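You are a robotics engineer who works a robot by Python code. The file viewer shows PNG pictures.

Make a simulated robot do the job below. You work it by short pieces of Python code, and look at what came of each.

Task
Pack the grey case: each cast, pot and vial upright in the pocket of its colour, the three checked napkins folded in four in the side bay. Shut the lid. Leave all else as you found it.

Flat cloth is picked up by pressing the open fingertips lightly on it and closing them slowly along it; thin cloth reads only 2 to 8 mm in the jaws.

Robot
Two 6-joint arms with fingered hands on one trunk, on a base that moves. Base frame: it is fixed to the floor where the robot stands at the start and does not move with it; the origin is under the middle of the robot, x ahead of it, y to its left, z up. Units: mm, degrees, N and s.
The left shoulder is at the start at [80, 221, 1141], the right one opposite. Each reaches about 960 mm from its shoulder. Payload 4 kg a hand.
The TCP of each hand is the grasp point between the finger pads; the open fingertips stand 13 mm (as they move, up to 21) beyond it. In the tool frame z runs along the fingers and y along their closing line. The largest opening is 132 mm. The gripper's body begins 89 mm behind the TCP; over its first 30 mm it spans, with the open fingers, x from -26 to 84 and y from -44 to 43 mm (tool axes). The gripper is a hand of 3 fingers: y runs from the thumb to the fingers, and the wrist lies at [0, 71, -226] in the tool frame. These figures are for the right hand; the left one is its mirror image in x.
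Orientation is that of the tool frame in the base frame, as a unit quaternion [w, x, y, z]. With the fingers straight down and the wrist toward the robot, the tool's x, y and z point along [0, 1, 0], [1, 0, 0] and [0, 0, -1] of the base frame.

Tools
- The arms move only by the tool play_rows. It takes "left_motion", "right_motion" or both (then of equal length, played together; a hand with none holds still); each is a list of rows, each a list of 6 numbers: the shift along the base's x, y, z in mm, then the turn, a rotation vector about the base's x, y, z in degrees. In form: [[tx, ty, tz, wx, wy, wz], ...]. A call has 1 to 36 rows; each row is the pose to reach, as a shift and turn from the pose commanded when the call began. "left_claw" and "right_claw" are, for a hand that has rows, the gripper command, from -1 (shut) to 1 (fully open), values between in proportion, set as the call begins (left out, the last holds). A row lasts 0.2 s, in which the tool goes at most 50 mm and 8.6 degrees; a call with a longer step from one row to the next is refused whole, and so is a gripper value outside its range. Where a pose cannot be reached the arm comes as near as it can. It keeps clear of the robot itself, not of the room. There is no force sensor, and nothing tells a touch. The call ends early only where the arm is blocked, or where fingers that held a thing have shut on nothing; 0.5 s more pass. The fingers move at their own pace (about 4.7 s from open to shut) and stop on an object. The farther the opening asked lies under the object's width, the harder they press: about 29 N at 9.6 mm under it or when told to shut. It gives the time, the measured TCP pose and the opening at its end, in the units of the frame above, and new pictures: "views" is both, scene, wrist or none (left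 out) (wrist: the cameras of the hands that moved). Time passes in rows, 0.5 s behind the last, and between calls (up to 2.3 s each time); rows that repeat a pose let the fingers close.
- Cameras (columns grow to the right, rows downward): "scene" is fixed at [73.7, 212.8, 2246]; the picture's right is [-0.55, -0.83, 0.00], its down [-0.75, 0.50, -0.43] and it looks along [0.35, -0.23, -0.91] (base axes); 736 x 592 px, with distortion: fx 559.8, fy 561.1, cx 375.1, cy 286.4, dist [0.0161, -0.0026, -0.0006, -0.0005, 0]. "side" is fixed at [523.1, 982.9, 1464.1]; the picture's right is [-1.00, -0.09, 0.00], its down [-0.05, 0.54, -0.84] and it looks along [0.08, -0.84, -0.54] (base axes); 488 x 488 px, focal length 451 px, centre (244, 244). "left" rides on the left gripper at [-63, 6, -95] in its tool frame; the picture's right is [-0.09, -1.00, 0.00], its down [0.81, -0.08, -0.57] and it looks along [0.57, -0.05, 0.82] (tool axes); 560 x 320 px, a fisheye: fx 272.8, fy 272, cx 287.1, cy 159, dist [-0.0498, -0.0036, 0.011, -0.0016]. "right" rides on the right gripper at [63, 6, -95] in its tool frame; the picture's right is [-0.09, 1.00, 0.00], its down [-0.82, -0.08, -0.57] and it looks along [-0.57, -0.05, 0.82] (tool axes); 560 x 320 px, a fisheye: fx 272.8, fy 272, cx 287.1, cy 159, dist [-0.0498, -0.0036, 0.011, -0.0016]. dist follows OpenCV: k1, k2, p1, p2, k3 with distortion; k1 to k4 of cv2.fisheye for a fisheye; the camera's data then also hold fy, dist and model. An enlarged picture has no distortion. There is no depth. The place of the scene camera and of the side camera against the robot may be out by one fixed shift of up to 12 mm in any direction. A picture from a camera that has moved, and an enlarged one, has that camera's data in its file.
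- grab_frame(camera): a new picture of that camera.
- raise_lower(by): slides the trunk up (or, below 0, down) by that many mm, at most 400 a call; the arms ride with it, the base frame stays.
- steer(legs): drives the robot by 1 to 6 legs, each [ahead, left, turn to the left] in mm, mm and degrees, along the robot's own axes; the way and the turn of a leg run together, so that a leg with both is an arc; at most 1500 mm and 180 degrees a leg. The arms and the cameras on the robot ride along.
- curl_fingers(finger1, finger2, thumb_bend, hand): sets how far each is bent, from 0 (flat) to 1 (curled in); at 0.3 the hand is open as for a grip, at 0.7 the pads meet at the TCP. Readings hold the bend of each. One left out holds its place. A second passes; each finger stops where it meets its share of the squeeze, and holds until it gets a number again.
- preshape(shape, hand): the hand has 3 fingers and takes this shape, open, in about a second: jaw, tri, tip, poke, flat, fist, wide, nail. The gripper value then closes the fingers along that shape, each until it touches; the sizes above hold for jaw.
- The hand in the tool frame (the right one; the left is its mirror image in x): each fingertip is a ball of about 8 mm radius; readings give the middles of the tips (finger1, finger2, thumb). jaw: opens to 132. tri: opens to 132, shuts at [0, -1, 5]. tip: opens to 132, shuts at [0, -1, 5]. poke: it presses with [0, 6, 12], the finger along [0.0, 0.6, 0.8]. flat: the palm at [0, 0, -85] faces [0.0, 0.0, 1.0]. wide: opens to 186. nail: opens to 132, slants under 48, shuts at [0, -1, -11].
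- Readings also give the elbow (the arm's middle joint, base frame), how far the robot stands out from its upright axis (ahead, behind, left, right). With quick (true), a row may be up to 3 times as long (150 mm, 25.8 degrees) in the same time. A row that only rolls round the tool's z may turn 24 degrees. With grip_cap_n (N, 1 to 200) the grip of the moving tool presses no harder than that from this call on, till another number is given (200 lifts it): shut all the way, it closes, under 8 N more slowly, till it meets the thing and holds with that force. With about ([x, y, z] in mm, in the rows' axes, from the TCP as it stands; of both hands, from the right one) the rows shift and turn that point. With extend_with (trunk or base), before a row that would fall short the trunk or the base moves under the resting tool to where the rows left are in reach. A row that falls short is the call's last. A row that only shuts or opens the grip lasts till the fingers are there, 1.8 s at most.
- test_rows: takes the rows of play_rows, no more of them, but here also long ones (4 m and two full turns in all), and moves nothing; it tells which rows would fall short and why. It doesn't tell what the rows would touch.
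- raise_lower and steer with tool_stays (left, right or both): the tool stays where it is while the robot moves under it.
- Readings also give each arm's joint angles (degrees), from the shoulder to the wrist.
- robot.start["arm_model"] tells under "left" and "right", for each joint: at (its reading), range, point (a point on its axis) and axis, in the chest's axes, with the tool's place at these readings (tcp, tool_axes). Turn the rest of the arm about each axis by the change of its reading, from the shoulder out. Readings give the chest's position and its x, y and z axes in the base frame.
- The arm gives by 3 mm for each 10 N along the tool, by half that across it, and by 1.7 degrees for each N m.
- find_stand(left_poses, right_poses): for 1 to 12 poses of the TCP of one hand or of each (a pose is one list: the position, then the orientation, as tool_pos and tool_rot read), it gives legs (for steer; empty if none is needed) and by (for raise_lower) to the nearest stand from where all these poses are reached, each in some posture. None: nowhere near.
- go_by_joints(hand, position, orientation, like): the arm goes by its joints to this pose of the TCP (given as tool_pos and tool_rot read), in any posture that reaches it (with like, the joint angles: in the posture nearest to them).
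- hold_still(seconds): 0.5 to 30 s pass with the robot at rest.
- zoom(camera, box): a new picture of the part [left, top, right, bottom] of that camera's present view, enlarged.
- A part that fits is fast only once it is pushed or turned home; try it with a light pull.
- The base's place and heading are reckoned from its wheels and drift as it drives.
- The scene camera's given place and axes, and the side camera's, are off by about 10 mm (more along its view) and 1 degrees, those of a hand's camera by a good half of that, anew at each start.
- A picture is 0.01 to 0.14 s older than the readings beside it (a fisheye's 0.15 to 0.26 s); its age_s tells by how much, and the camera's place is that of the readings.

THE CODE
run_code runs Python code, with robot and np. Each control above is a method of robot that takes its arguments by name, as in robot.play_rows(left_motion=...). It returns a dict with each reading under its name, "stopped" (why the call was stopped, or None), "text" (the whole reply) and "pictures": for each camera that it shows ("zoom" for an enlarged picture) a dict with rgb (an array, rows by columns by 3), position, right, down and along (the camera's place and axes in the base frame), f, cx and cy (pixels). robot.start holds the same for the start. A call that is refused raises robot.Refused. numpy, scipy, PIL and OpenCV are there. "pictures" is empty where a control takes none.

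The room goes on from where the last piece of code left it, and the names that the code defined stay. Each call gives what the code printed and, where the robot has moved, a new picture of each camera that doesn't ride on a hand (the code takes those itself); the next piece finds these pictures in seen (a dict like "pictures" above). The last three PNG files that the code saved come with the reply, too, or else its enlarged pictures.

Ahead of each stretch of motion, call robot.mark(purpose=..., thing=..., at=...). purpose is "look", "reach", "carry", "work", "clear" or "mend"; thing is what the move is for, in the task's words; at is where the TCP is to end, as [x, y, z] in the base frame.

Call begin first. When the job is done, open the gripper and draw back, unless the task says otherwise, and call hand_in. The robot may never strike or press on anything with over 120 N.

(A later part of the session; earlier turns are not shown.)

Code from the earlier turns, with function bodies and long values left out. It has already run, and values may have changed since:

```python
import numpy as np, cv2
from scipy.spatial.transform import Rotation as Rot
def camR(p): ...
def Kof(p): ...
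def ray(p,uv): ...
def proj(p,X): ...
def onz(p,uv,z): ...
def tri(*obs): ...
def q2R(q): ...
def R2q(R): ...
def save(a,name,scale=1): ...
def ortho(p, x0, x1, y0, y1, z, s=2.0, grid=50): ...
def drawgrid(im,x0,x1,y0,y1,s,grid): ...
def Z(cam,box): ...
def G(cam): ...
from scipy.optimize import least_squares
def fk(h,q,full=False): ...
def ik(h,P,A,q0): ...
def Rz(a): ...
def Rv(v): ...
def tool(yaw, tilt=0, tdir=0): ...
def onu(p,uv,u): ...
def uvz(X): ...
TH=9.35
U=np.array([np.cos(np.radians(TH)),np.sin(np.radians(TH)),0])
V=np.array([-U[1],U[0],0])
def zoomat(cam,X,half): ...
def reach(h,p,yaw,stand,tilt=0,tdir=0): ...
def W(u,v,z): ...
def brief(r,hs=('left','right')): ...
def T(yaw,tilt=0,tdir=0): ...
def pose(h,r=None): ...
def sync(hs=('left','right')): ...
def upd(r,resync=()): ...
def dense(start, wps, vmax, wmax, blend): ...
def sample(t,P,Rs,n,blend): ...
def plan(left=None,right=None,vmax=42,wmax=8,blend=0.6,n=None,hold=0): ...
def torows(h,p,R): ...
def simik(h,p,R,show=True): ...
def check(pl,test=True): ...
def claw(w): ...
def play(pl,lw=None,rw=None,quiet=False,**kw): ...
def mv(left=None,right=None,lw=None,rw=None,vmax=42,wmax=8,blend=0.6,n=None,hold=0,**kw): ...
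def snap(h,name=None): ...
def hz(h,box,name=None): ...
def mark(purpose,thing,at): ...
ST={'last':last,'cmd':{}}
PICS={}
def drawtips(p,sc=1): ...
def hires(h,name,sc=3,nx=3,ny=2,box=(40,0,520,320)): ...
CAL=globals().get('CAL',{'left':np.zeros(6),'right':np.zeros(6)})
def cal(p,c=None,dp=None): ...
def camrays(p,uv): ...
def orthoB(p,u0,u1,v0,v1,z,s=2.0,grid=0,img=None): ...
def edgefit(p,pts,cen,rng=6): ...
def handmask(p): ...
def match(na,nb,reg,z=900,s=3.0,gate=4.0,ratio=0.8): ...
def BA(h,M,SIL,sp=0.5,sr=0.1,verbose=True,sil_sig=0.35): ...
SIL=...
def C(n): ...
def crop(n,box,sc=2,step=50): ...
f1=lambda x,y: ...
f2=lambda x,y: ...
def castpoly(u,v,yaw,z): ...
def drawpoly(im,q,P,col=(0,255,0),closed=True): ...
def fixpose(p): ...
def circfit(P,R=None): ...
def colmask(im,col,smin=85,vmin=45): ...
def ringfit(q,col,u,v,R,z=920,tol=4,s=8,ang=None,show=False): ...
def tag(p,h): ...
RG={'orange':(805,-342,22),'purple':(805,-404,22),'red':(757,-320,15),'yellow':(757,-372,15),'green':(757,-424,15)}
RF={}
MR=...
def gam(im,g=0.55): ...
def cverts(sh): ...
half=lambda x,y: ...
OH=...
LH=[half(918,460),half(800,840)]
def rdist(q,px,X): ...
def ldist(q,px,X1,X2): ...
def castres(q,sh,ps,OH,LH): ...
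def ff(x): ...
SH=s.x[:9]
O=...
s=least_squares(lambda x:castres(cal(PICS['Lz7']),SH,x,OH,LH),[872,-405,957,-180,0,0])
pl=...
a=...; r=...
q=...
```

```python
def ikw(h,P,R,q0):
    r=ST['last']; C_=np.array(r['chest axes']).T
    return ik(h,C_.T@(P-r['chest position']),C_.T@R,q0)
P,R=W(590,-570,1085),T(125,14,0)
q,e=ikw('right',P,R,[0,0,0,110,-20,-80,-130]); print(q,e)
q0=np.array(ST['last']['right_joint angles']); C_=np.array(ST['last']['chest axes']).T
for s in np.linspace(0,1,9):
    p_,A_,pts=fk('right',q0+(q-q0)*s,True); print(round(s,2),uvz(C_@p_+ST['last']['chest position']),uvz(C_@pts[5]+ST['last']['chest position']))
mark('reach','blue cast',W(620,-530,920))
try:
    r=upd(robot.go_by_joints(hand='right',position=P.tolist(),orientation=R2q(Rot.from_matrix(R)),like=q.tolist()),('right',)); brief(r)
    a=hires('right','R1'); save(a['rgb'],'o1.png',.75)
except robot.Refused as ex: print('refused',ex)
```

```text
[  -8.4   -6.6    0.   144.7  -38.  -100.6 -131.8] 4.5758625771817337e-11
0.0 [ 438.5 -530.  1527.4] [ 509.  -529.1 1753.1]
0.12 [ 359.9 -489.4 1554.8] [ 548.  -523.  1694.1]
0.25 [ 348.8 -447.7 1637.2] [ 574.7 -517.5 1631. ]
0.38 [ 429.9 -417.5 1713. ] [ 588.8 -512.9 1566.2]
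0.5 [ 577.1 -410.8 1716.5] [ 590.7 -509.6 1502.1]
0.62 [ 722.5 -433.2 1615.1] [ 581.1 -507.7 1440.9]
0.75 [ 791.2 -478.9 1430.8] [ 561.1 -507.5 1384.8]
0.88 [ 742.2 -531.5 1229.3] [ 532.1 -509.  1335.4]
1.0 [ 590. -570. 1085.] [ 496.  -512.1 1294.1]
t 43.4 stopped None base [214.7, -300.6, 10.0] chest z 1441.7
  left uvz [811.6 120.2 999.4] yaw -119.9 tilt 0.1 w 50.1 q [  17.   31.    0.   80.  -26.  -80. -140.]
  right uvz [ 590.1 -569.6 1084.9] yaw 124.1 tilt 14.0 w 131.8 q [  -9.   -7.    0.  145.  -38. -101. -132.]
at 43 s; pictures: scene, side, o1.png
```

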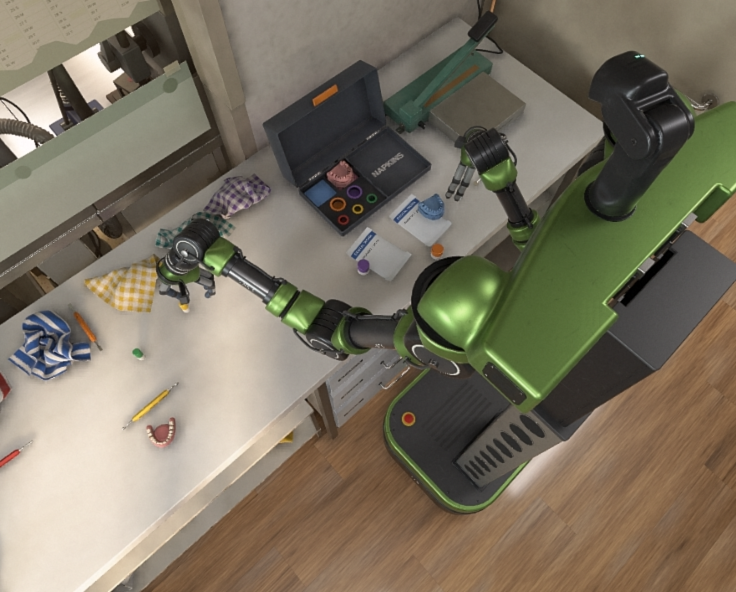

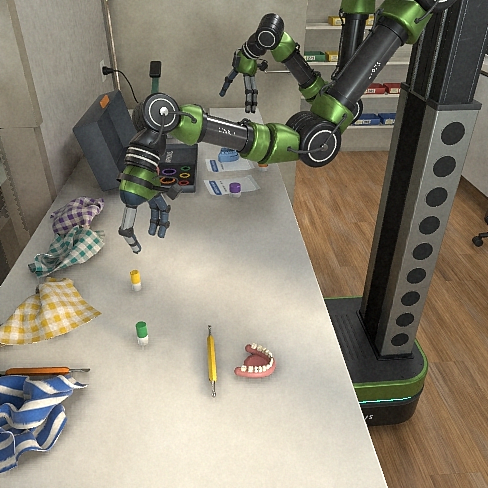

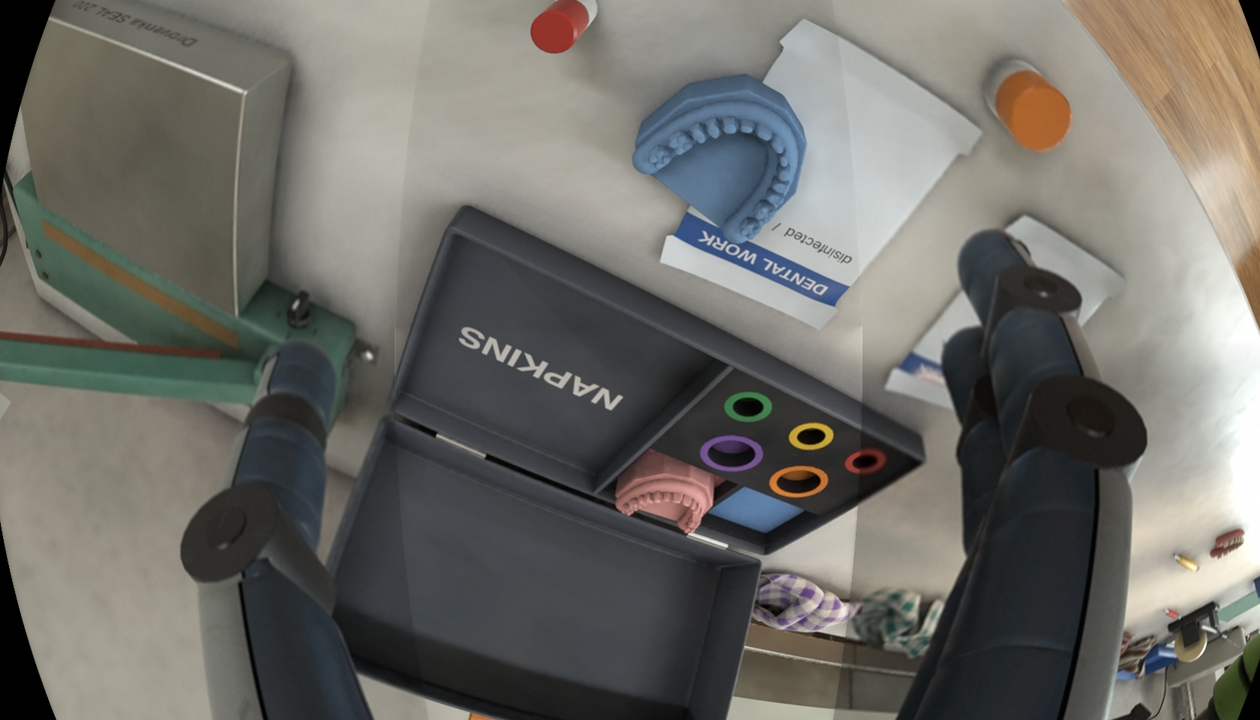

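```python
hz('right',[390,85,490,185],'rf1'); hz('right',[85,120,185,220],'rt1')
print('blue approx',uvz(onz(cal(PICS['R1']),(720/.75,160/.75),917)))
print('yellow top',uvz(onz(cal(PICS['L13']),(795/.75,250/.75),940.5)),'green',uvz(onz(cal(PICS['L13']),(1160/.75,44/.75),940.5)))
pl=plan(left=[(W(833,155,965),T(-120,0))],right=[(W(605,-552,1010),T(150,4,0))],vmax=30); check(pl)
r=play(pl); a=hires('right','R2'); b=hires('left','L14'); save(a['rgb'],'o1.png',.75); save(b['rgb'],'o2.png',.75)
hz('right',[390,85,490,185],'rf2'); hz('right',[85,120,185,220],'rt2')
```

```text
blue approx [ 628.1 -533.9  917. ]
yellow top [839.2 152.9 940.5] green [808.6 308.  940.5]
left rows 4 maxerr 0 at 2 min [  18.   32.    0.   66.  -26.  -78. -140.] max [  20.   36.    0.   76.  -26.  -71. -138.] end [  20.   36.    0.   66.  -26.  -71. -138.]
right rows 4 maxerr 0 at 2 min [  -8.   -9.    0.  134.  -34.  -97. -149.] max [  -6.   -7.    0.  142.  -23.  -87. -135.] end [  -6.   -9.    0.  134.  -23.  -87. -149.]
every row is in reach
left fingertips at the last pose, as now bent (base frame): [[773.0, 262.0, 960.0], [796.0, 253.0, 960.0], [808.0, 320.0, 961.0]]
right fingertips at the last pose, as now bent (base frame): [[614.0, -432.0, 1000.0], [622.0, -409.0, 1001.0], [757.0, -473.0, 1010.0]]
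t 44.9 stopped None base [214.7, -300.6, 10.0] chest z 1441.7
  left uvz [832.1 155.1 964.6] yaw -119.9 tilt 0.1 w 50.1 q [  20.   35.    0.   67.  -26.  -71. -138.]
  right uvz [ 604.8 -552.3 1009.9] yaw 150.0 tilt 3.8 w 131.8 q [  -6.   -9.    0.  134.  -23.  -88. -149.]
  off cmd left [-0.9  0.1 -0.4] 0.18 deg
  off cmd right [-0.2 -0.3 -0.1] 0.18 deg
at 45 s; pictures: scene, side, o1.png, o2.png
```

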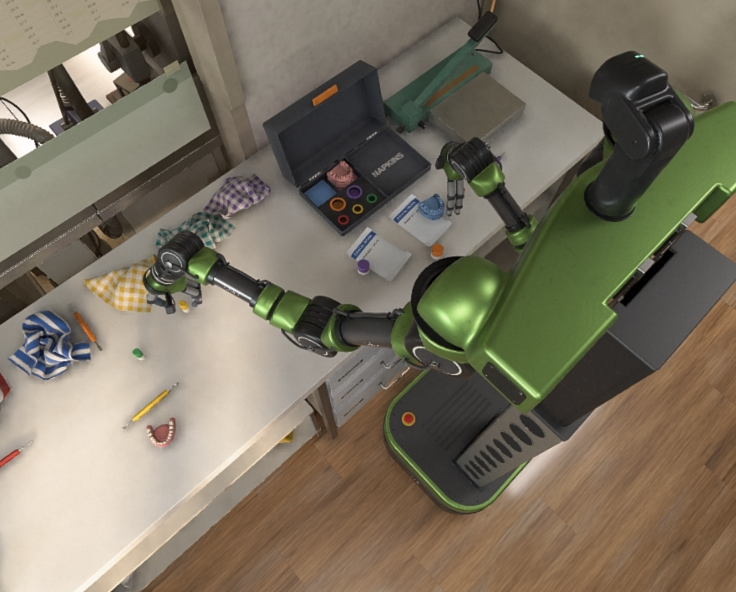

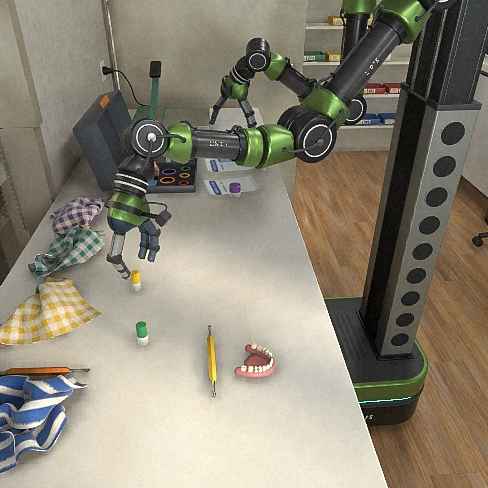

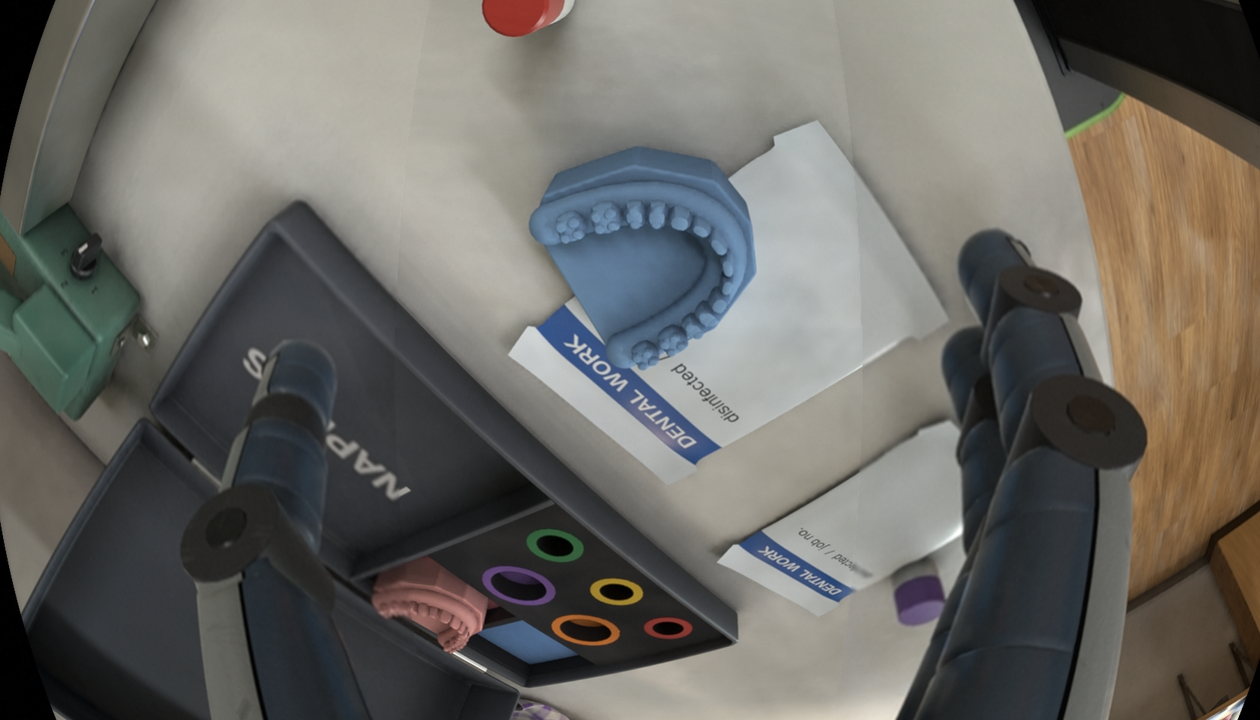

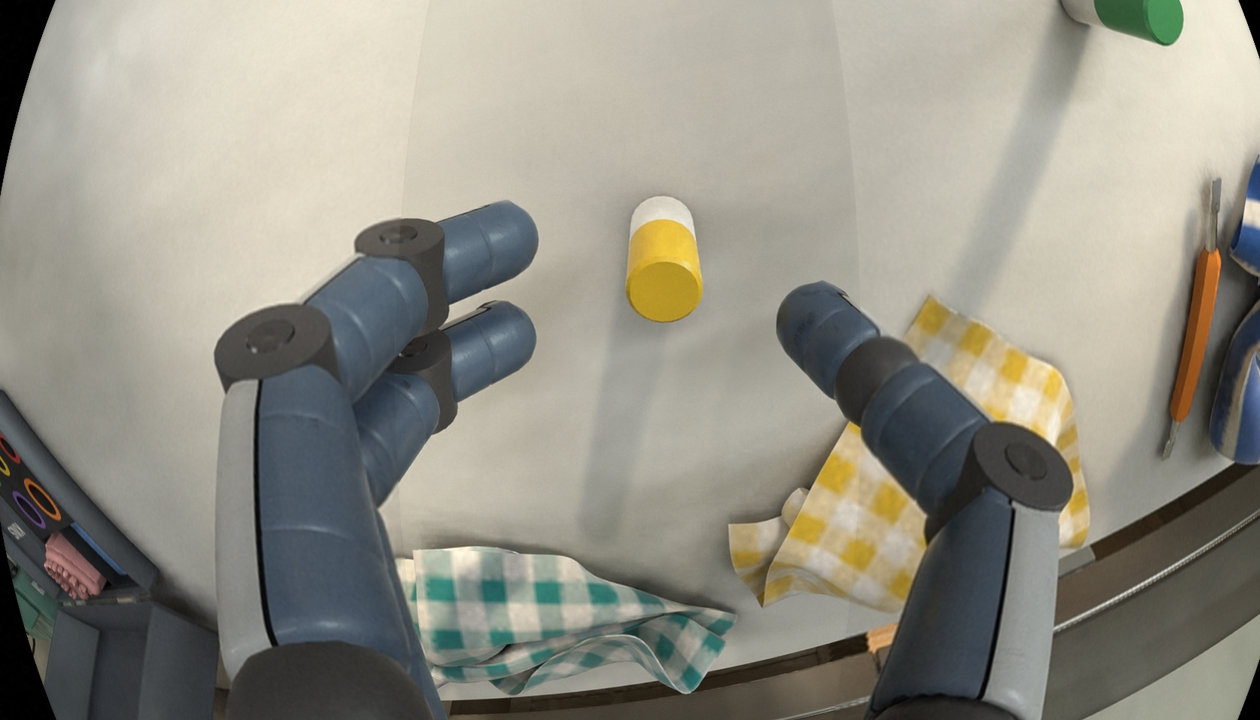

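```python
r=mv(right=[(W(622,-533,968),T(168,0))],vmax=25); a=hires('right','R3'); save(a['rgb'],'o1.png',.75)
lib7=r'''
def capedge(q,col,X,rad=45,excl=None):
    c=proj(q,X)[0]; w=int(q['f']*rad/np.linalg.norm(X-q['position'])); hh,ww=q['rgb'].shape[:2]
    x0,y0,x1,y1=max(int(c[0])-w,0),max(int(c[1])-w,0),min(int(c[0])+w,ww),min(int(c[1])+w,hh)
    im=q['rgb'][y0:y1,x0:x1]; m=colmask(im,col,smin=ST.get('smin',100),vmin=25).astype(np.uint8); m=cv2.morphologyEx(m,cv2.MORPH_OPEN,np.ones((3,3)))
    n,lab,st,cen=cv2.connectedComponentsWithStats(m); k=1+np.argmin([np.hypot(*(cen[i]+[x0,y0]-c))+(1e4 if st[i,4]<150 else 0) for i in range(1,n)])
    P=max(cv2.findContours((lab==k).astype(np.uint8),cv2.RETR_EXTERNAL,cv2.CHAIN_APPROX_NONE)[0],key=len)[:,0].astype(float)
    P=P[(P[:,0]>1)&(P[:,1]>1)&(P[:,0]<x1-x0-2)&(P[:,1]<y1-y0-2)]
    d=P-P.mean(0); P=P+0.4*d/np.linalg.norm(d,axis=1,keepdims=True)
    return (P+[x0,y0])[::3]
def cylhull(q,top,ax,r,hc,bev=0.8):
    a=np.cross(ax,[1,0,0]);a/=np.linalg.norm(a);b=np.cross(ax,a); th=np.linspace(0,2*np.pi,72,endpoint=False)[:,None]; ring=np.cos(th)*a+np.sin(th)*b
    P=proj(q,np.vstack([top+(r-bev)*ring,top-ax*bev+r*ring,top-ax*hc+r*ring]))
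    from scipy.spatial import ConvexHull
    return ConvexHull(P)
def cylfit(obs,x0,free,show=None):
    # x: u,v,ztop,r,capheight,lean u,lean v (deg)
    x0=np.array(x0,float)
    def mk(y):
        x=x0.copy(); x[free]=y; ax=np.array([0,0,1.])+U*np.radians(x[5])+V*np.radians(x[6]); return x,W(*x[:3]),ax/np.linalg.norm(ax)
    def f(y):
        x,top,ax=mk(y); o=[]
        for q,P in obs:
            E=cylhull(q,top,ax,x[3],x[4]).equations; o.append((P@E[:,:2].T+E[:,2]).max(1)*np.linalg.norm(top-q['position'])/q['f'])
        return np.concatenate(o)
    s=least_squares(f,x0[free],loss='soft_l1',f_scale=.5,diff_step=None); s=least_squares(f,s.x,loss='cauchy',f_scale=.15); x,top,ax=mk(s.x)
    if show:
        ims=[]
        for q,P in obs:
            H=cylhull(q,top,ax,x[3],x[4]); im=q['rgb'].copy(); cv2.polylines(im,[np.round(H.points[H.vertices]*16).astype(np.int32)],True,(0,255,255),1,cv2.LINE_AA,4)
            c=H.points.mean(0).astype(int); w=int(np.ptp(H.points,axis=0).max()*.9); im=cv2.getRectSubPix(im,(2*w,2*w),(float(c[0]),float(c[1]))); ims.append(cv2.resize(im,(440,440)))
        save(np.hstack(ims),show)
    return x,float(np.median(abs(s.fun)))
'''
open('lib7.py','w').write(lib7); exec(lib7)
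obs=[(cal(PICS[n]),capedge(cal(PICS[n]),'yellow',W(838,153,932),22)) for n in ('L13','L14','L5')]
print(cylfit(obs,[838,153,940,8.3,24,0,0],[0,1,2,3,4],'o2.png'))
print(cylfit(obs[1:2],[838,153,940,8.3,24,0,0],[0,1,3,4]))
a=PICS['rf2']; b=PICS['rt2']; save(np.hstack([a['rgb'],b['rgb'],PICS['rf1']['rgb']]),'o3.png')
```

```text
t 46.2 stopped None base [214.7, -300.6, 10.0] chest z 1441.7
  right uvz [ 621.7 -532.8  967.6] yaw 168.2 tilt 0.1 w 131.8 q [  -6.   -8.    0.  126.  -12.  -80. -164.]
  off cmd right [-0.3  0.2 -0.4] 0.25 deg
(array([841. , 153.1, 937.3,   9.1,  23.8,   0. ,   0. ]), 0.12921210529676566)
(array([839.5, 153.6, 940. ,   9. ,  23.4,   0. ,   0. ]), 0.06870484901914933)
at 46 s; pictures: scene, side, o1.png, o2.png, o3.png
```

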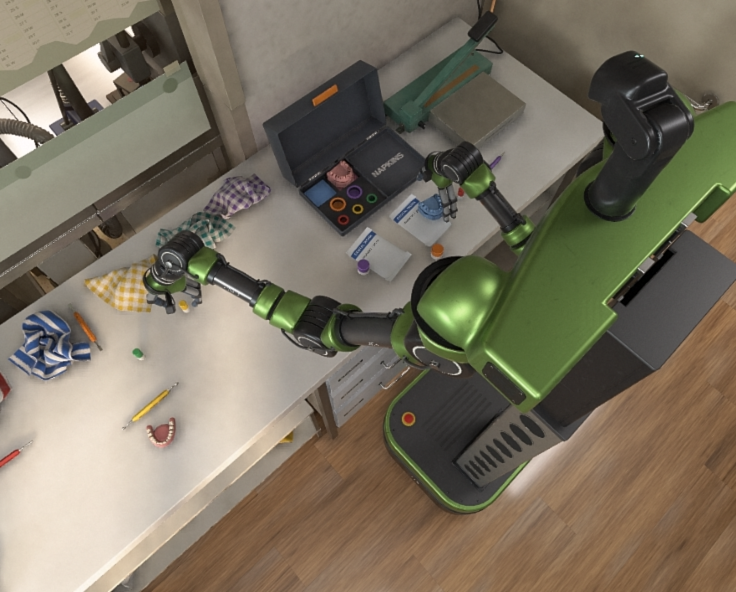

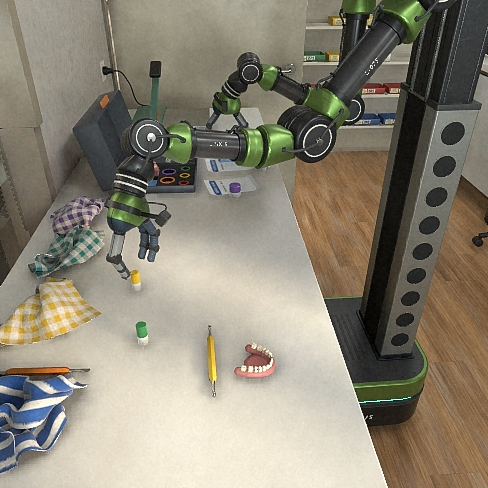

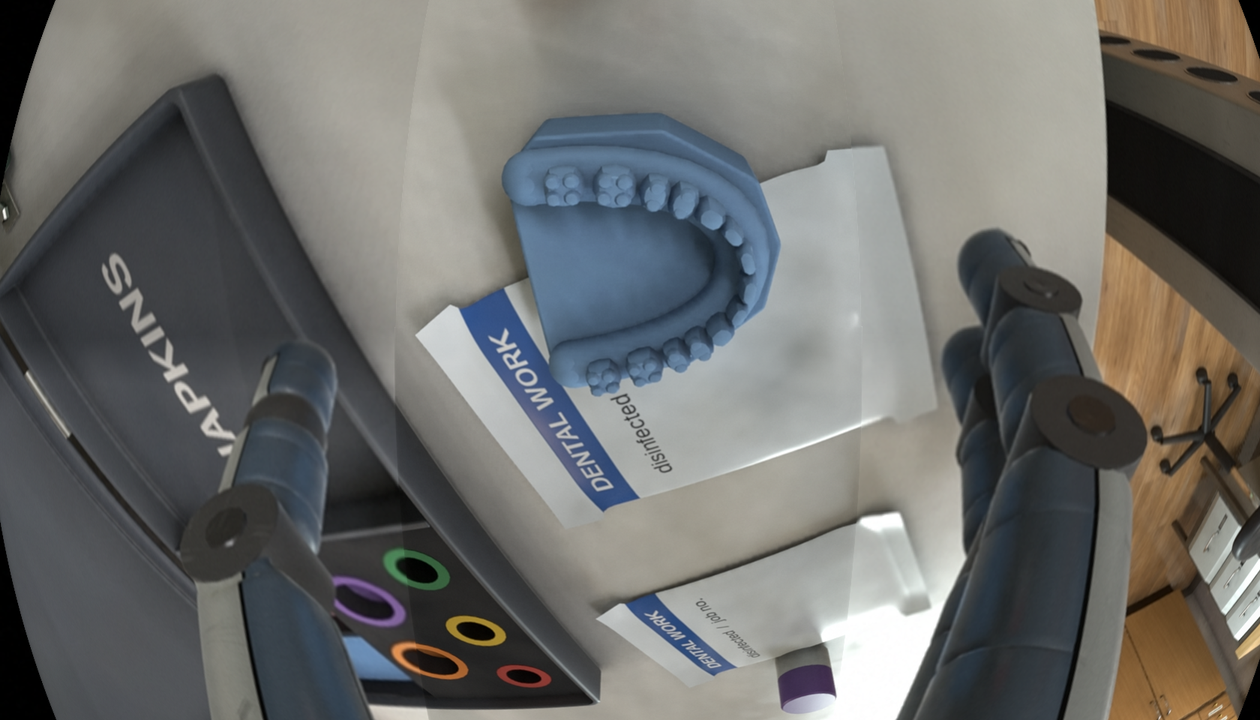

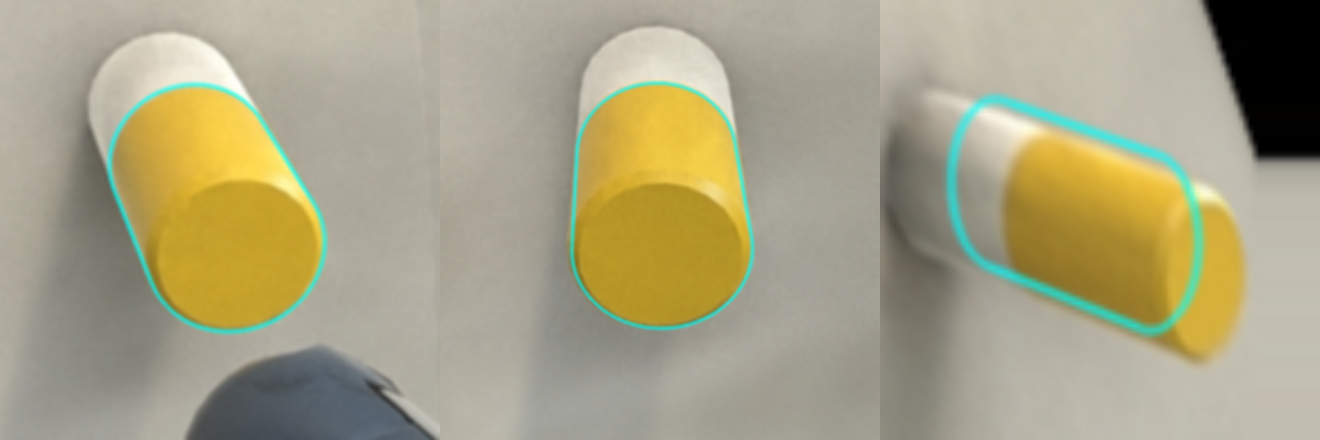

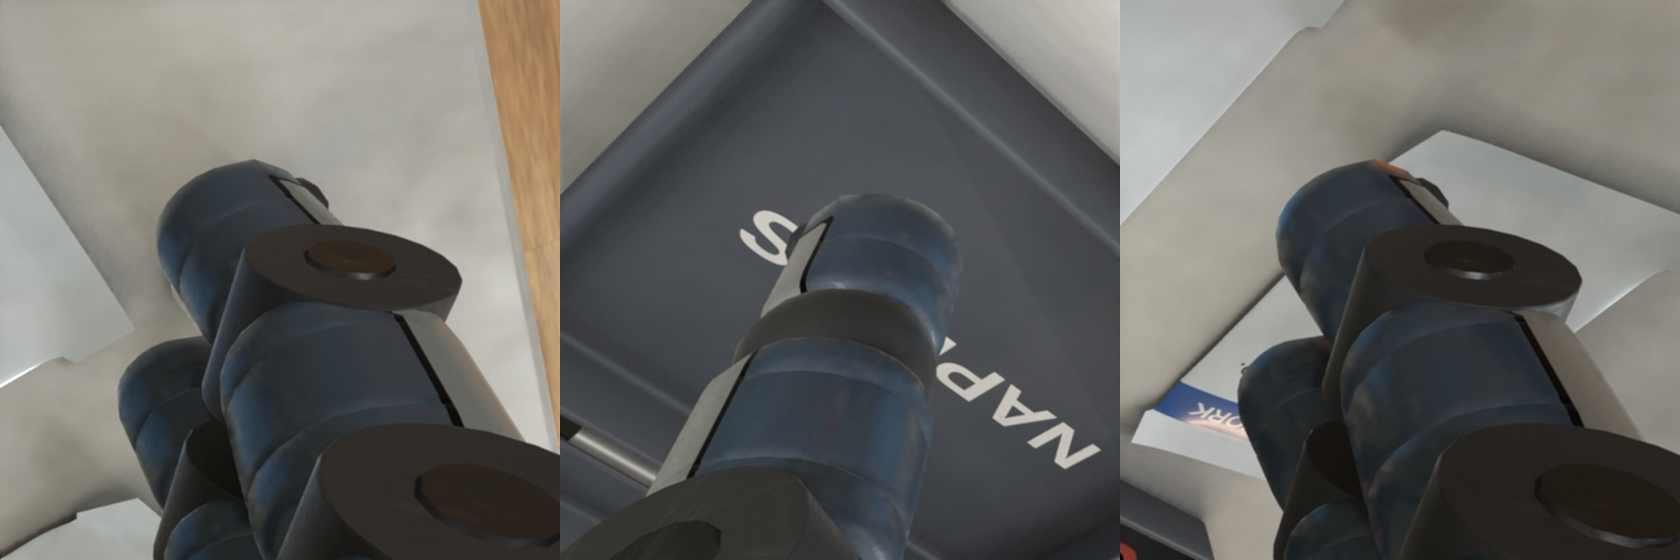

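```python
ML=[]
for x,y in (('L0','L1'),('L1','L2'),('L0','L2'),('L2','L3'),('L1','L3'),('L13','L14'),('L1','L13'),('L2','L13'),('L2','L14'),('L5','L13'),('L5','L14'),('L5','L2'),('L0','L13')):
    m=match(x,y,(480,1130,-150,560),905,2.5,gate=5); print(x,y,len(m),end=' | '); ML+=m
for x,y in (('L5','L6'),('L6','L7'),('L5','L7'),('L7','L8')):
    if y=='L8': continue
    m=match(x,y,(480,1130,-700,100),900,2.5,gate=3); print(x,y,len(m),end=' | '); ML+=m
print()
c,dp=BA('left',ML+MR*2,SIL['left'])
def scaled(p,k):
    q=dict(p); q['f']=p['f']*k; q['fy']=p.get('fy',p['f'])*k; return q
P0=dict(PICS)
for k in (0.99,0.995,1.005,1.01,1.015):
    for n in P0:
        if n[0]=='L' and P0[n].get('model'): PICS[n]=scaled(P0[n],k)
    print(k); BA('left',ML+MR*2,[])
PICS.update(P0); print(1.0); BA('left',ML+MR*2,[])
```

```text
L0 L1 35 | L1 L2 39 | L0 L2 6 | L2 L3 30 | L1 L3 34 | L13 L14 105 | L1 L13 13 | L2 L13 0 | L2 L14 0 | L5 L13 4 | L5 L14 3 | L5 L2 0 | L0 L13 3 | L5 L6 6 | L6 L7 30 | L5 L7 0 | 
n 316 cal [1.45, 4.1, -6.63, 0.22, 0.16, -1.09] sd [0.36, 0.4, 0.37, 0.1, 0.1, 0.11] med mrad 0.54
 sil [[-1.1, -0.6, -0.4, -0.2, -0.1, -0.2], [0.4, 0.4, 0.3, 0.2, -0.0], [-0.3, -0.1, 0.1, 0.1, 0.3, 0.8, 0.5]]
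 dp {'L0': [0.49, -0.29, 0.32, 0.0, -0.05, -0.04], 'L1': [-0.09, 0.07, -0.05, -0.19, 0.08, -0.09], 'L13': [-0.11, 0.77, 0.07, 0.09, 0.05, 0.08], 'L14': [-0.08, -0.32, -0.34, -0.06, -0.01, -0.04], 'L2': [-0.49, 0.26, 0.19, 0.2, -0.12, 0.0], 'L3': [0.33, -0.5, -0.2, 0.02, -0.02, -0.03], 'L5': [0.5, 0.9, -0.23, 0.16, -0.05, 0.17], 'L6': [-0.07, -0.02, -0.21, 0.02, 0.06, 0.03], 'L7': [-0.48, -0.86, 0.46, -0.08, -0.0, 0.01]}
0.99
n 316 cal [1.12, 3.22, -2.8, 0.32, 0.33, -1.45] sd [0.65, 0.92, 2.14, 0.1, 0.11, 0.14] med mrad 0.59
 sil []
 dp {'L0': [0.02, -0.04, 0.33, 0.05, -0.0, 0.07], 'L1': [-0.02, -0.52, -0.37, -0.15, 0.04, -0.18], 'L13': [0.05, 0.51, -0.04, 0.05, 0.02, 0.05], 'L14': [-0.11, -0.22, -0.25, -0.04, 0.01, -0.05], 'L2': [-0.33, 0.27, 0.09, 0.17, -0.12, -0.01], 'L3': [0.5, -0.02, 0.2, -0.04, 0.01, 0.01], 'L5': [0.19, 0.7, -0.39, 0.16, 0.01, 0.15], 'L6': [-0.08, -0.11, -0.18, 0.07, 0.08, 0.07], 'L7': [-0.21, -0.57, 0.61, -0.12, -0.03, -0.06]}
0.995
n 316 cal [0.34, 2.89, -3.73, 0.11, 0.35, -1.47] sd [0.64, 0.93, 2.14, 0.1, 0.1, 0.14] med mrad 0.57
 sil []
 dp {'L0': [-0.03, -0.0, 0.2, 0.01, 0.0, 0.02], 'L1': [0.01, -0.59, -0.25, -0.16, 0.03, -0.14], 'L13': [-0.03, 0.74, 0.04, 0.05, 0.03, 0.07], 'L14': [-0.16, -0.31, -0.33, -0.06, 0.0, -0.04], 'L2': [-0.35, 0.16, 0.17, 0.19, -0.12, -0.01], 'L3': [0.59, 0.02, 0.23, -0.01, 0.0, -0.0], 'L5': [0.33, 0.76, -0.48, 0.16, 0.01, 0.14], 'L6': [-0.09, -0.15, -0.1, 0.05, 0.08, 0.06], 'L7': [-0.27, -0.62, 0.53, -0.11, -0.03, -0.05]}
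1.005
n 316 cal [-0.91, 2.68, -4.92, -0.14, 0.27, -1.51] sd [0.64, 0.93, 2.19, 0.1, 0.1, 0.14] med mrad 0.57
 sil []
 dp {'L0': [-0.03, 0.02, -0.05, -0.03, 0.02, -0.06], 'L1': [0.14, -0.74, -0.04, -0.19, 0.06, -0.08], 'L13': [-0.11, 1.02, 0.31, 0.09, 0.02, 0.08], 'L14': [-0.16, -0.42, -0.34, -0.07, -0.02, -0.02], 'L2': [-0.42, 0.06, 0.18, 0.2, -0.12, 0.0], 'L3': [0.58, 0.14, 0.16, 0.02, -0.02, -0.03], 'L5': [0.47, 0.75, -0.47, 0.11, -0.0, 0.13], 'L6': [-0.13, -0.2, -0.07, -0.0, 0.07, 0.03], 'L7': [-0.34, -0.62, 0.31, -0.07, -0.02, -0.01]}
1.01
n 316 cal [-1.36, 2.92, -5.35, -0.16, 0.16, -1.51] sd [0.65, 0.92, 2.19, 0.1, 0.1, 0.14] med mrad 0.57
 sil []
 dp {'L0': [-0.04, -0.01, -0.11, -0.04, 0.02, -0.09], 'L1': [0.26, -0.78, 0.06, -0.21, 0.08, -0.04], 'L13': [-0.1, 1.0, 0.39, 0.1, 0.04, 0.08], 'L14': [-0.12, -0.46, -0.45, -0.08, -0.02, -0.03], 'L2': [-0.43, 0.08, 0.16, 0.19, -0.11, 0.01], 'L3': [0.47, 0.19, 0.09, 0.04, -0.03, -0.05], 'L5': [0.42, 0.68, -0.22, 0.11, -0.05, 0.12], 'L6': [-0.14, -0.17, -0.08, -0.03, 0.06, 0.01], 'L7': [-0.33, -0.54, 0.16, -0.04, -0.01, 0.01]}
1.015
n 316 cal [-1.79, 3.19, -5.87, -0.18, 0.06, -1.52] sd [0.66, 0.93, 2.2, 0.1, 0.1, 0.14] med mrad 0.58
 sil []
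 dp {'L0': [-0.05, -0.05, -0.17, -0.04, 0.02, -0.12], 'L1': [0.37, -0.8, 0.16, -0.23, 0.09, 0.0], 'L13': [-0.07, 0.98, 0.44, 0.12, 0.05, 0.08], 'L14': [-0.08, -0.5, -0.58, -0.09, -0.02, -0.03], 'L2': [-0.44, 0.11, 0.15, 0.19, -0.11, 0.01], 'L3': [0.37, 0.24, 0.01, 0.06, -0.04, -0.07], 'L5': [0.36, 0.6, 0.04, 0.1, -0.09, 0.12], 'L6': [-0.16, -0.12, -0.09, -0.05, 0.06, -0.01], 'L7': [-0.3, -0.46, 0.03, -0.01, -0.0, 0.04]}
1.0
n 316 cal [-0.57, 2.78, -4.98, -0.11, 0.35, -1.58] sd [0.65, 0.96, 2.19, 0.09, 0.1, 0.15] med mrad 0.54
 sil []
 dp {'L0': [-0.1, 0.03, 0.01, -0.03, 0.03, -0.03], 'L1': [0.12, -0.68, -0.11, -0.16, 0.03, -0.12], 'L13': [-0.03, 0.98, 0.19, 0.08, 0.02, 0.08], 'L14': [-0.2, -0.38, -0.29, -0.06, -0.01, -0.03], 'L2': [-0.37, 0.07, 0.21, 0.2, -0.12, -0.01], 'L3': [0.63, 0.04, 0.24, 0.01, -0.01, -0.02], 'L5': [0.37, 0.77, -0.62, 0.11, 0.03, 0.15], 'L6': [-0.14, -0.22, -0.05, 0.03, 0.08, 0.05], 'L7': [-0.29, -0.62, 0.42, -0.1, -0.03, -0.04]}
at 46 s; pictures: none, as the robot has not moved
```

```python
CAL['left']=c; DP=dict(dp)
a=PICS['rf2']; b=PICS['rt2']
e1=edgefit(a,[(254,160),(222,165),(195,180),(172,200),(160,220),(157,243)],np.array([245,240]),4)
e2=edgefit(a,[(188,337),(160,343),(137,358),(122,378),(118,398)],np.array([195,400]),4)
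e3=edgefit(b,[(278,197),(315,194),(348,201),(378,218),(395,240),(402,265)],np.array([315,262]),4)
SIL['right']=[(camrays(a,e1),np.array([12,74.0,4.9]),8.2),(camrays(a,e2),np.array([-12,74.0,4.9]),8.2),(camrays(b,e3),np.array([0,-74.9,4.0]),9)]
MRt=[]
for x,y in (('R1','R2'),('R2','R3'),('R1','R3')):
    m=match(x,y,(480,960,-760,-200),900,3,gate=4); print(x,y,len(m),end=' | '); MRt+=m
for n in ('R1','R2','R3'):
    for col in RG:
        f=ringfit(cal(PICS[n]),col,RG[col][0]+3,RG[col][1]+1,RG[col][2],z=917,tol=8); RF[n,col]=f
        if f: print(n,col,np.round(f['uv'],1).tolist(),round(f['R'],2),f['n'])
MRr=[(a_,RF[a_,col]['px'],b_,RF[b_,col]['px'],None) for a_,b_ in (('R1','R2'),('R2','R3'),('R1','R3')) for col in RG if RF[a_,col] and RF[b_,col] and min(RF[a_,col]['n'],RF[b_,col]['n'])>35]
c,dp=BA('right',MRt+MRr*2,SIL['right']); CAL['right']=c; DP.update(dp)
for m in MRr: X,e=tri((C(m[0]),m[1]),(C(m[2]),m[3])); print(m[0],m[2],uvz(X),np.round(e,2))
save(np.hstack([crop('R2',(680,170,1040,520),2),crop('R3',(650,130,1070,550),700/420)]),'o1.png')
```

```text
R1 R2 222 | R2 R3 292 | R1 R3 144 | R1 orange [815.4, -335.5] 23.78 42
R1 purple [815.2, -399.1] 22.79 75
R1 red [765.1, -312.7] 16.19 41
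R1 yellow [765.0, -367.3] 16.11 54
R1 green [764.7, -421.7] 15.61 83
R2 orange [817.9, -332.4] 23.82 42
R2 purple [816.7, -396.6] 22.94 70
R2 red [766.7, -309.7] 16.0 58
R2 yellow [766.2, -364.4] 15.91 68
R2 green [765.9, -419.2] 15.62 84
R3 orange [815.9, -329.2] 23.81 45
R3 purple [814.3, -394.4] 22.31 40
R3 red [764.3, -306.4] 15.71 63
R3 yellow [764.4, -361.2] 15.79 70
R3 green [764.5, -416.3] 15.78 76
n 688 cal [1.06, 2.44, 3.61, -0.51, 0.03, 0.23] sd [0.44, 0.66, 0.4, 0.19, 0.17, 0.21] med mrad 0.18
 sil [[0.1, -0.3, -0.1, 0.0, 0.1, -0.0], [0.4, 0.2, 0.1, 0.1, -0.4], [0.3, -0.2, -0.4, 0.1, -0.4, 0.2]]
 dp {'R1': [-0.15, 0.05, -0.31, -0.02, 0.03, 0.08], 'R2': [-0.22, 0.18, 0.35, -0.05, 0.05, 0.15], 'R3': [0.36, -0.23, -0.04, 0.08, -0.06, -0.21]}
R1 R2 [ 813.6 -331.8  912.4] [0.2 0.2]
R1 R2 [ 812.5 -396.   912.4] [0. 0.]
R1 R2 [ 762.2 -309.9  913.6] [0. 0.]
R1 R2 [ 760.8 -365.6  914.3] [0.1 0.1]
R1 R2 [ 761.1 -419.3  913.4] [0. 0.]
R2 R3 [ 812.8 -333.   913.3] [0. 0.]
R2 R3 [ 815.1 -393.8  910.3] [0.1 0.1]
R2 R3 [ 760.5 -312.2  914.9] [0.1 0.1]
R2 R3 [ 760.1 -366.3  914.8] [0. 0.]
R2 R3 [ 760.7 -419.6  913.8] [0. 0.]
R1 R3 [ 813.3 -332.2  912.7] [0.2 0.2]
R1 R3 [ 813.6 -395.2  911.3] [0.1 0.1]
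R1 R3 [ 761.4 -310.7  914.2] [0.1 0.1]
R1 R3 [ 760.5 -365.9  914.6] [0.1 0.1]
R1 R3 [ 760.9 -419.4  913.6] [0. 0.]
at 46 s; pictures: o1.png
```

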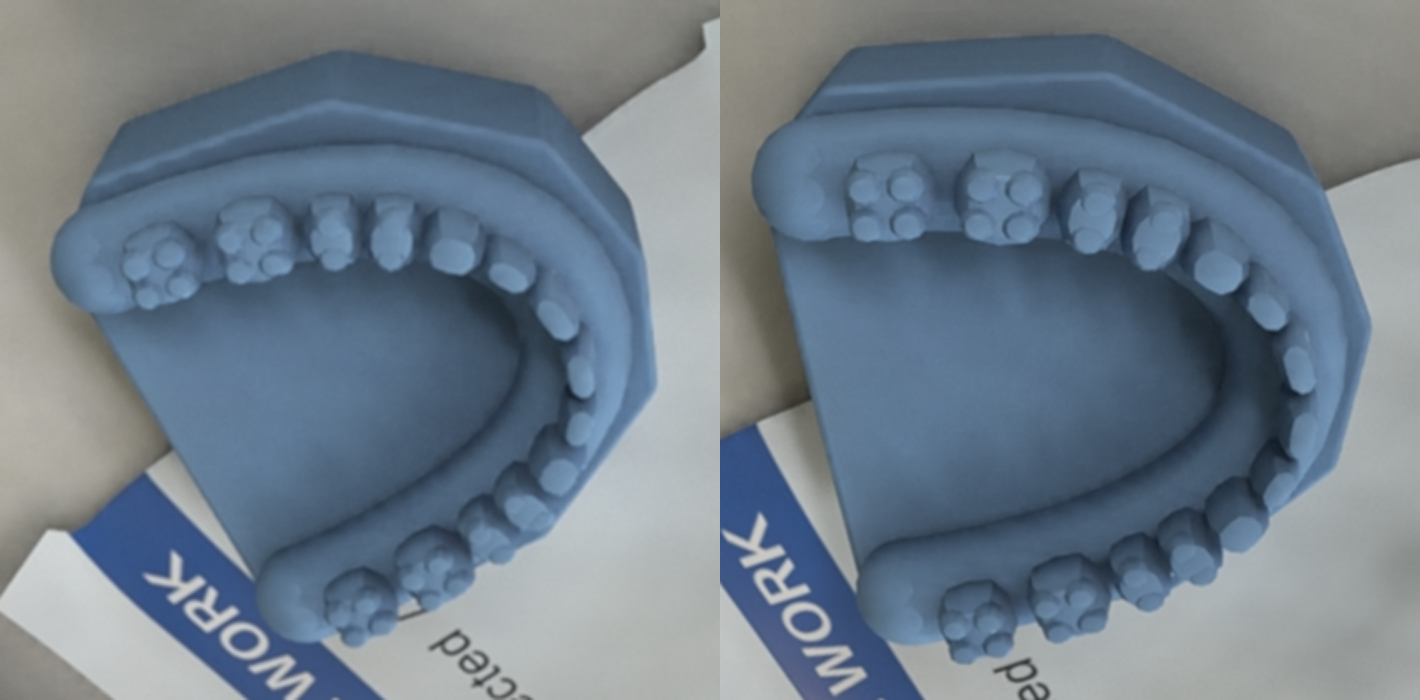

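```python
g2=lambda x,y:(680+x/2-.25,170+y/2-.25); k3=700/420; g3=lambda x,y:(650+(x-720)/k3-.2,130+y/k3-.2)
O2=[('A2',0,g2(124,126)),('B2',0,g2(340,51)),('C2',0,g2(537,86)),('B2',1,g2(333,103)),('C2',1,g2(548,151)),('D',1,g2(641,255)),('C',1,g2(655,382))]; L2_=[g2(97,320),g2(255,565)]
O3=[('A2',0,g3(856,46)),('B2',0,g3(1103,35)),('C2',0,g3(1290,128)),('B2',1,g3(1111,75)),('C2',1,g3(1318,185)),('D',1,g3(1370,325)),('C',1,g3(1336,468))]; L3_=[g3(777,240),g3(860,555)]
for nm,f in (('R2',lambda x:castres(C('R2'),SH,x,O2,L2_)),('R3',lambda x:castres(C('R3'),SH,x,O3,L3_)),('R3raw',lambda x:castres(cal(PICS['R3']),SH,x,O3,L3_)),('both',lambda x:np.r_[castres(C('R2'),SH,x,O2,L2_),castres(C('R3'),SH,x,O3,L3_)])):
    s=least_squares(f,[622,-533,896,170]); s2=least_squares(f,[622,-533,896,170,0,0]); print(nm,s.x,round(np.sqrt(np.mean(s.fun**2)),2),s2.x)
s=least_squares(lambda x:np.r_[castres(C('R2'),SH*x[4],x[:4],O2,L2_),castres(C('R3'),SH*x[4],x[:4],O3,L3_)],[622,-533,896,170,1]); print(s.x[:4],round(s.x[4],3))
Xs=np.array([uvz(tri((C(m[0]),m[1]),(C(m[2]),m[3]))[0]) for m in MRt]); sel=(Xs[:,0]<700)&(Xs[:,0]>640)&(Xs[:,1]>-500)&(Xs[:,1]<-410); print(np.percentile(Xs[sel,2],[10,50,90]))
```

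```text
R2 [ 618.7 -527.7  895.   170.3] 0.3 [ 618.5 -528.4  894.7  170.1   -2.4    0.8]
R3 [ 618.1 -528.4  896.4  170.3] 0.32 [ 617.7 -528.6  896.3  170.6   -0.5    1.6]
R3raw [ 617.7 -528.2  896.4  170.5] 0.33 [ 617.3 -528.4  896.3  170.8   -0.5    1.7]
both [ 618.2 -528.2  896.2  170.3] 0.34 [ 617.9 -528.6  896.   170.5   -1.4    1.4]
[ 617.9 -528.9  897.8  170.3] 0.989
[899.5 901.1 902. ]
at 46 s; pictures: none, as the robot has not moved
```

```python
pl=plan(left=[(W(841.3,155.4,955),T(-120,0),6),(W(841.5,155.4,935),T(-120,0),4)],right=[(W(619.4,-528.7,945),T(170.3,0),8),(W(619.4,-528.7,918),T(170.3,0),5)]); check(pl,False)
mark('reach','blue cast',W(619,-528.5,917.5))
r=play(pl,lw=30,rw=80)
a=hires('right','R4',nx=2,ny=1,box=(140,30,430,240)); q=cal(a)
def cpoly(ps,t):
    Vv,H=cverts(SH); R=Rz(TH+ps[3]); return np.array([W(*ps[:3])+R@(Vv[k]+[0,0,H*t]) for k in ('E','A','B','C','D','C2','B2','A2','E2')])
im=drawtips(q); ps=[617.8,-528.3,896.3,170.4]; drawpoly(im,q,cpoly(ps,1)); drawpoly(im,q,cpoly(ps,0),(0,255,255)); save(im[100:760,420:1300],'o1.png',1.3)
b=hires('left','L15',nx=1,ny=1,box=(220,70,350,200)); q=cal(b); im=drawtips(q); save(im[230:580,660:1080],'o2.png',2.4)
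print(r['left_fingertips'])
```

```text
left rows 9 maxerr 0 at 2 min [  19.   36.    0.   59.  -27.  -70. -138.] max [  19.   37.    0.   65.  -26.  -66. -135.] end [  19.   37.    0.   59.  -27.  -66. -135.]
right rows 9 maxerr 0 at 2 min [  -6.  -10.    0.  120.  -11.  -78. -165.] max [  -6.   -8.    0.  125.  -11.  -71. -164.] end [  -6.  -10.    0.  120.  -11.  -71. -164.]
t 48.5 stopped None base [214.7, -300.6, 10.0] chest z 1441.7
  left uvz [841.6 155.2 934.8] yaw -119.9 tilt 0.1 w 28.8 q [  19.   37.    0.   59.  -27.  -66. -135.]
  right uvz [ 619.6 -528.9  918.2] yaw 170.0 tilt 0.2 w 79.4 q [  -6.  -10.    0.  120.  -11.  -71. -164.]
  off cmd left [ 0.1 -0.2 -0.2] 0.18 deg
  off cmd right [ 0.2 -0.2  0.2] 0.38 deg
[[-12.4, 22.9, 4.8], [11.9, 23.3, 5.7], [-0.1, -24.2, 4.4]]
at 49 s; pictures: scene, side, o1.png, o2.png
```

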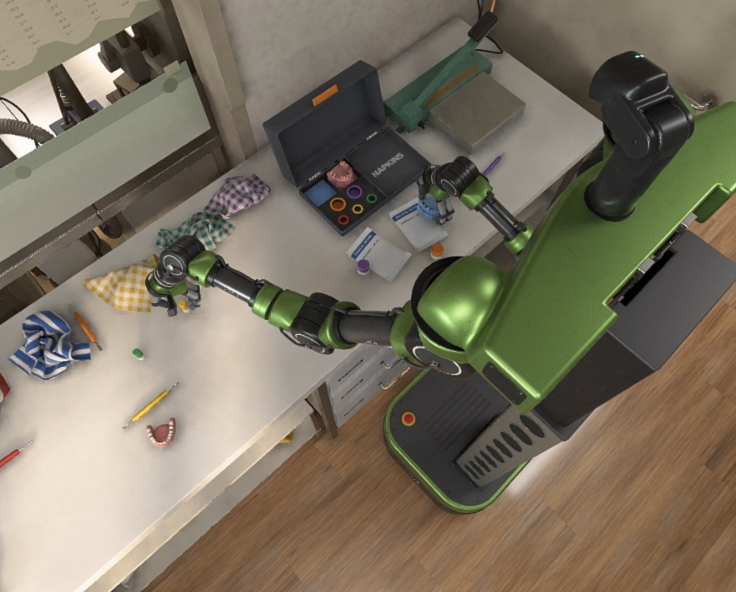

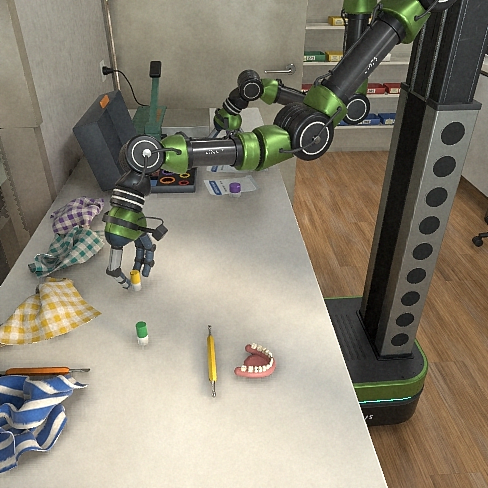

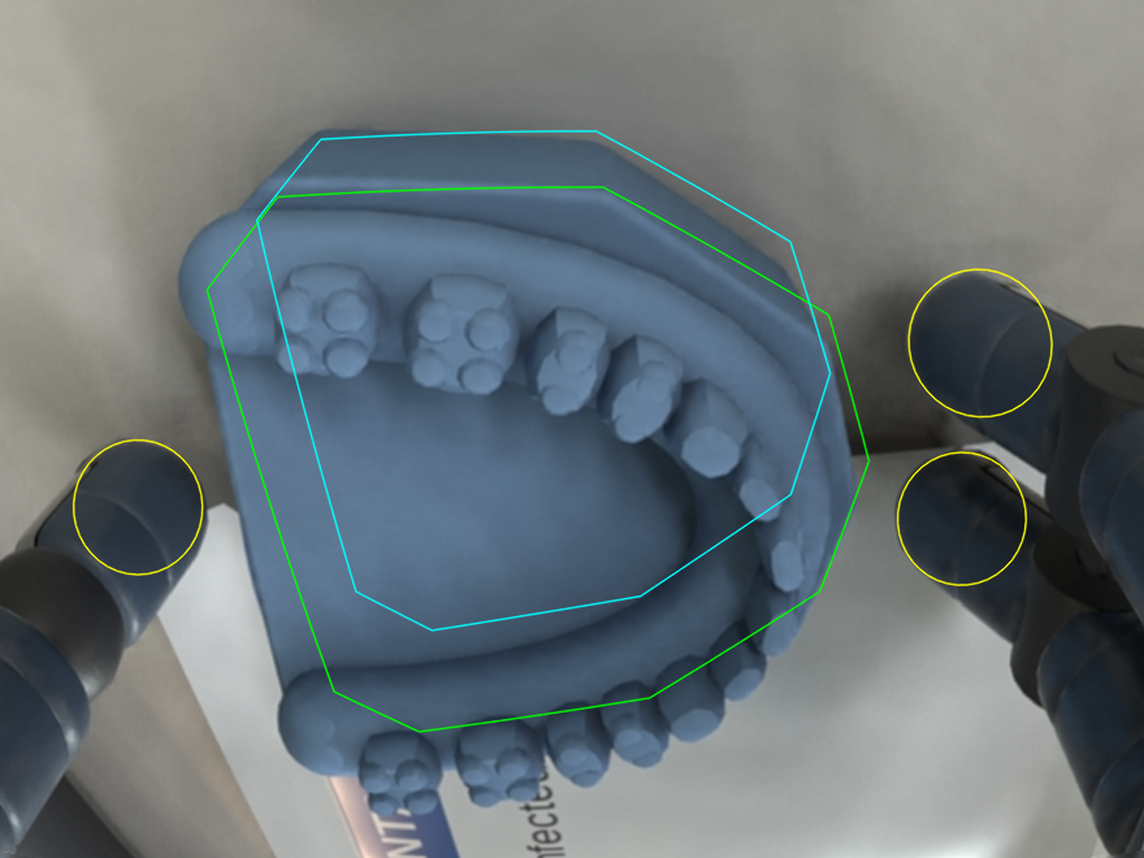

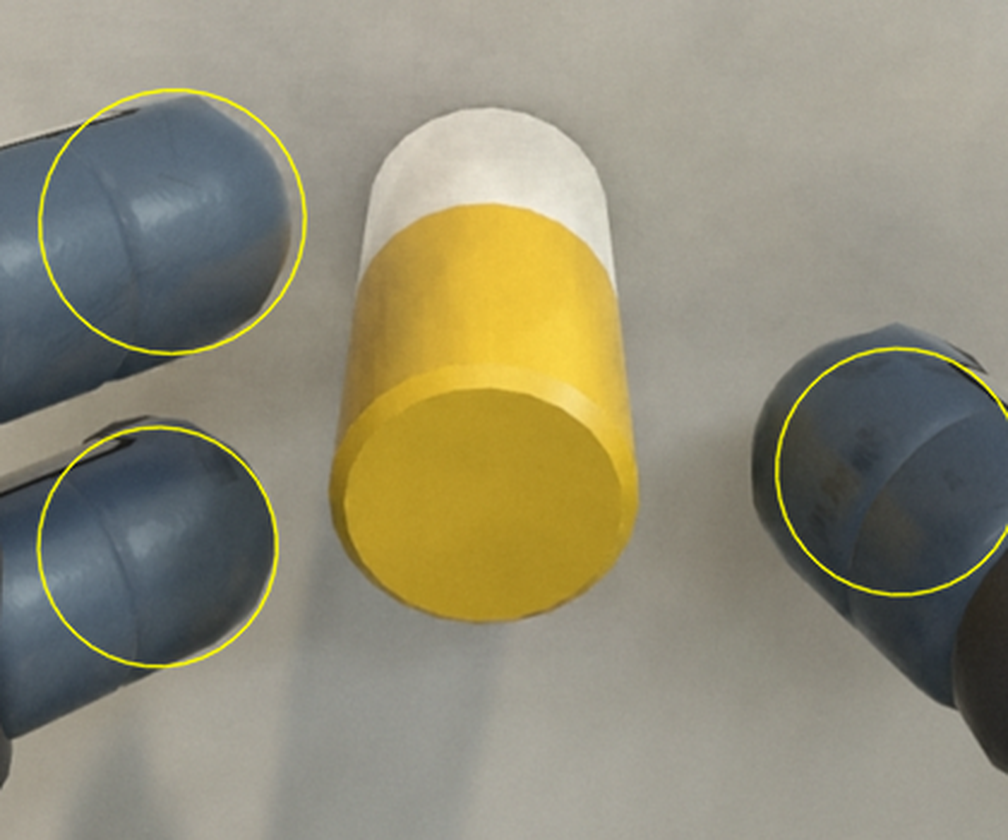

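```python
s=Z('side',[195,120,285,210]); save(s['rgb'],'o1.png',2)
s2=Z('scene',[385,170,485,270]); save(s2['rgb'],'o2.png',1.3)
a=hires('right','R4'); save(a['rgb'],'o3.png',.8)
```

```text
at 49 s; pictures: o1.png, o2.png, o3.png
```

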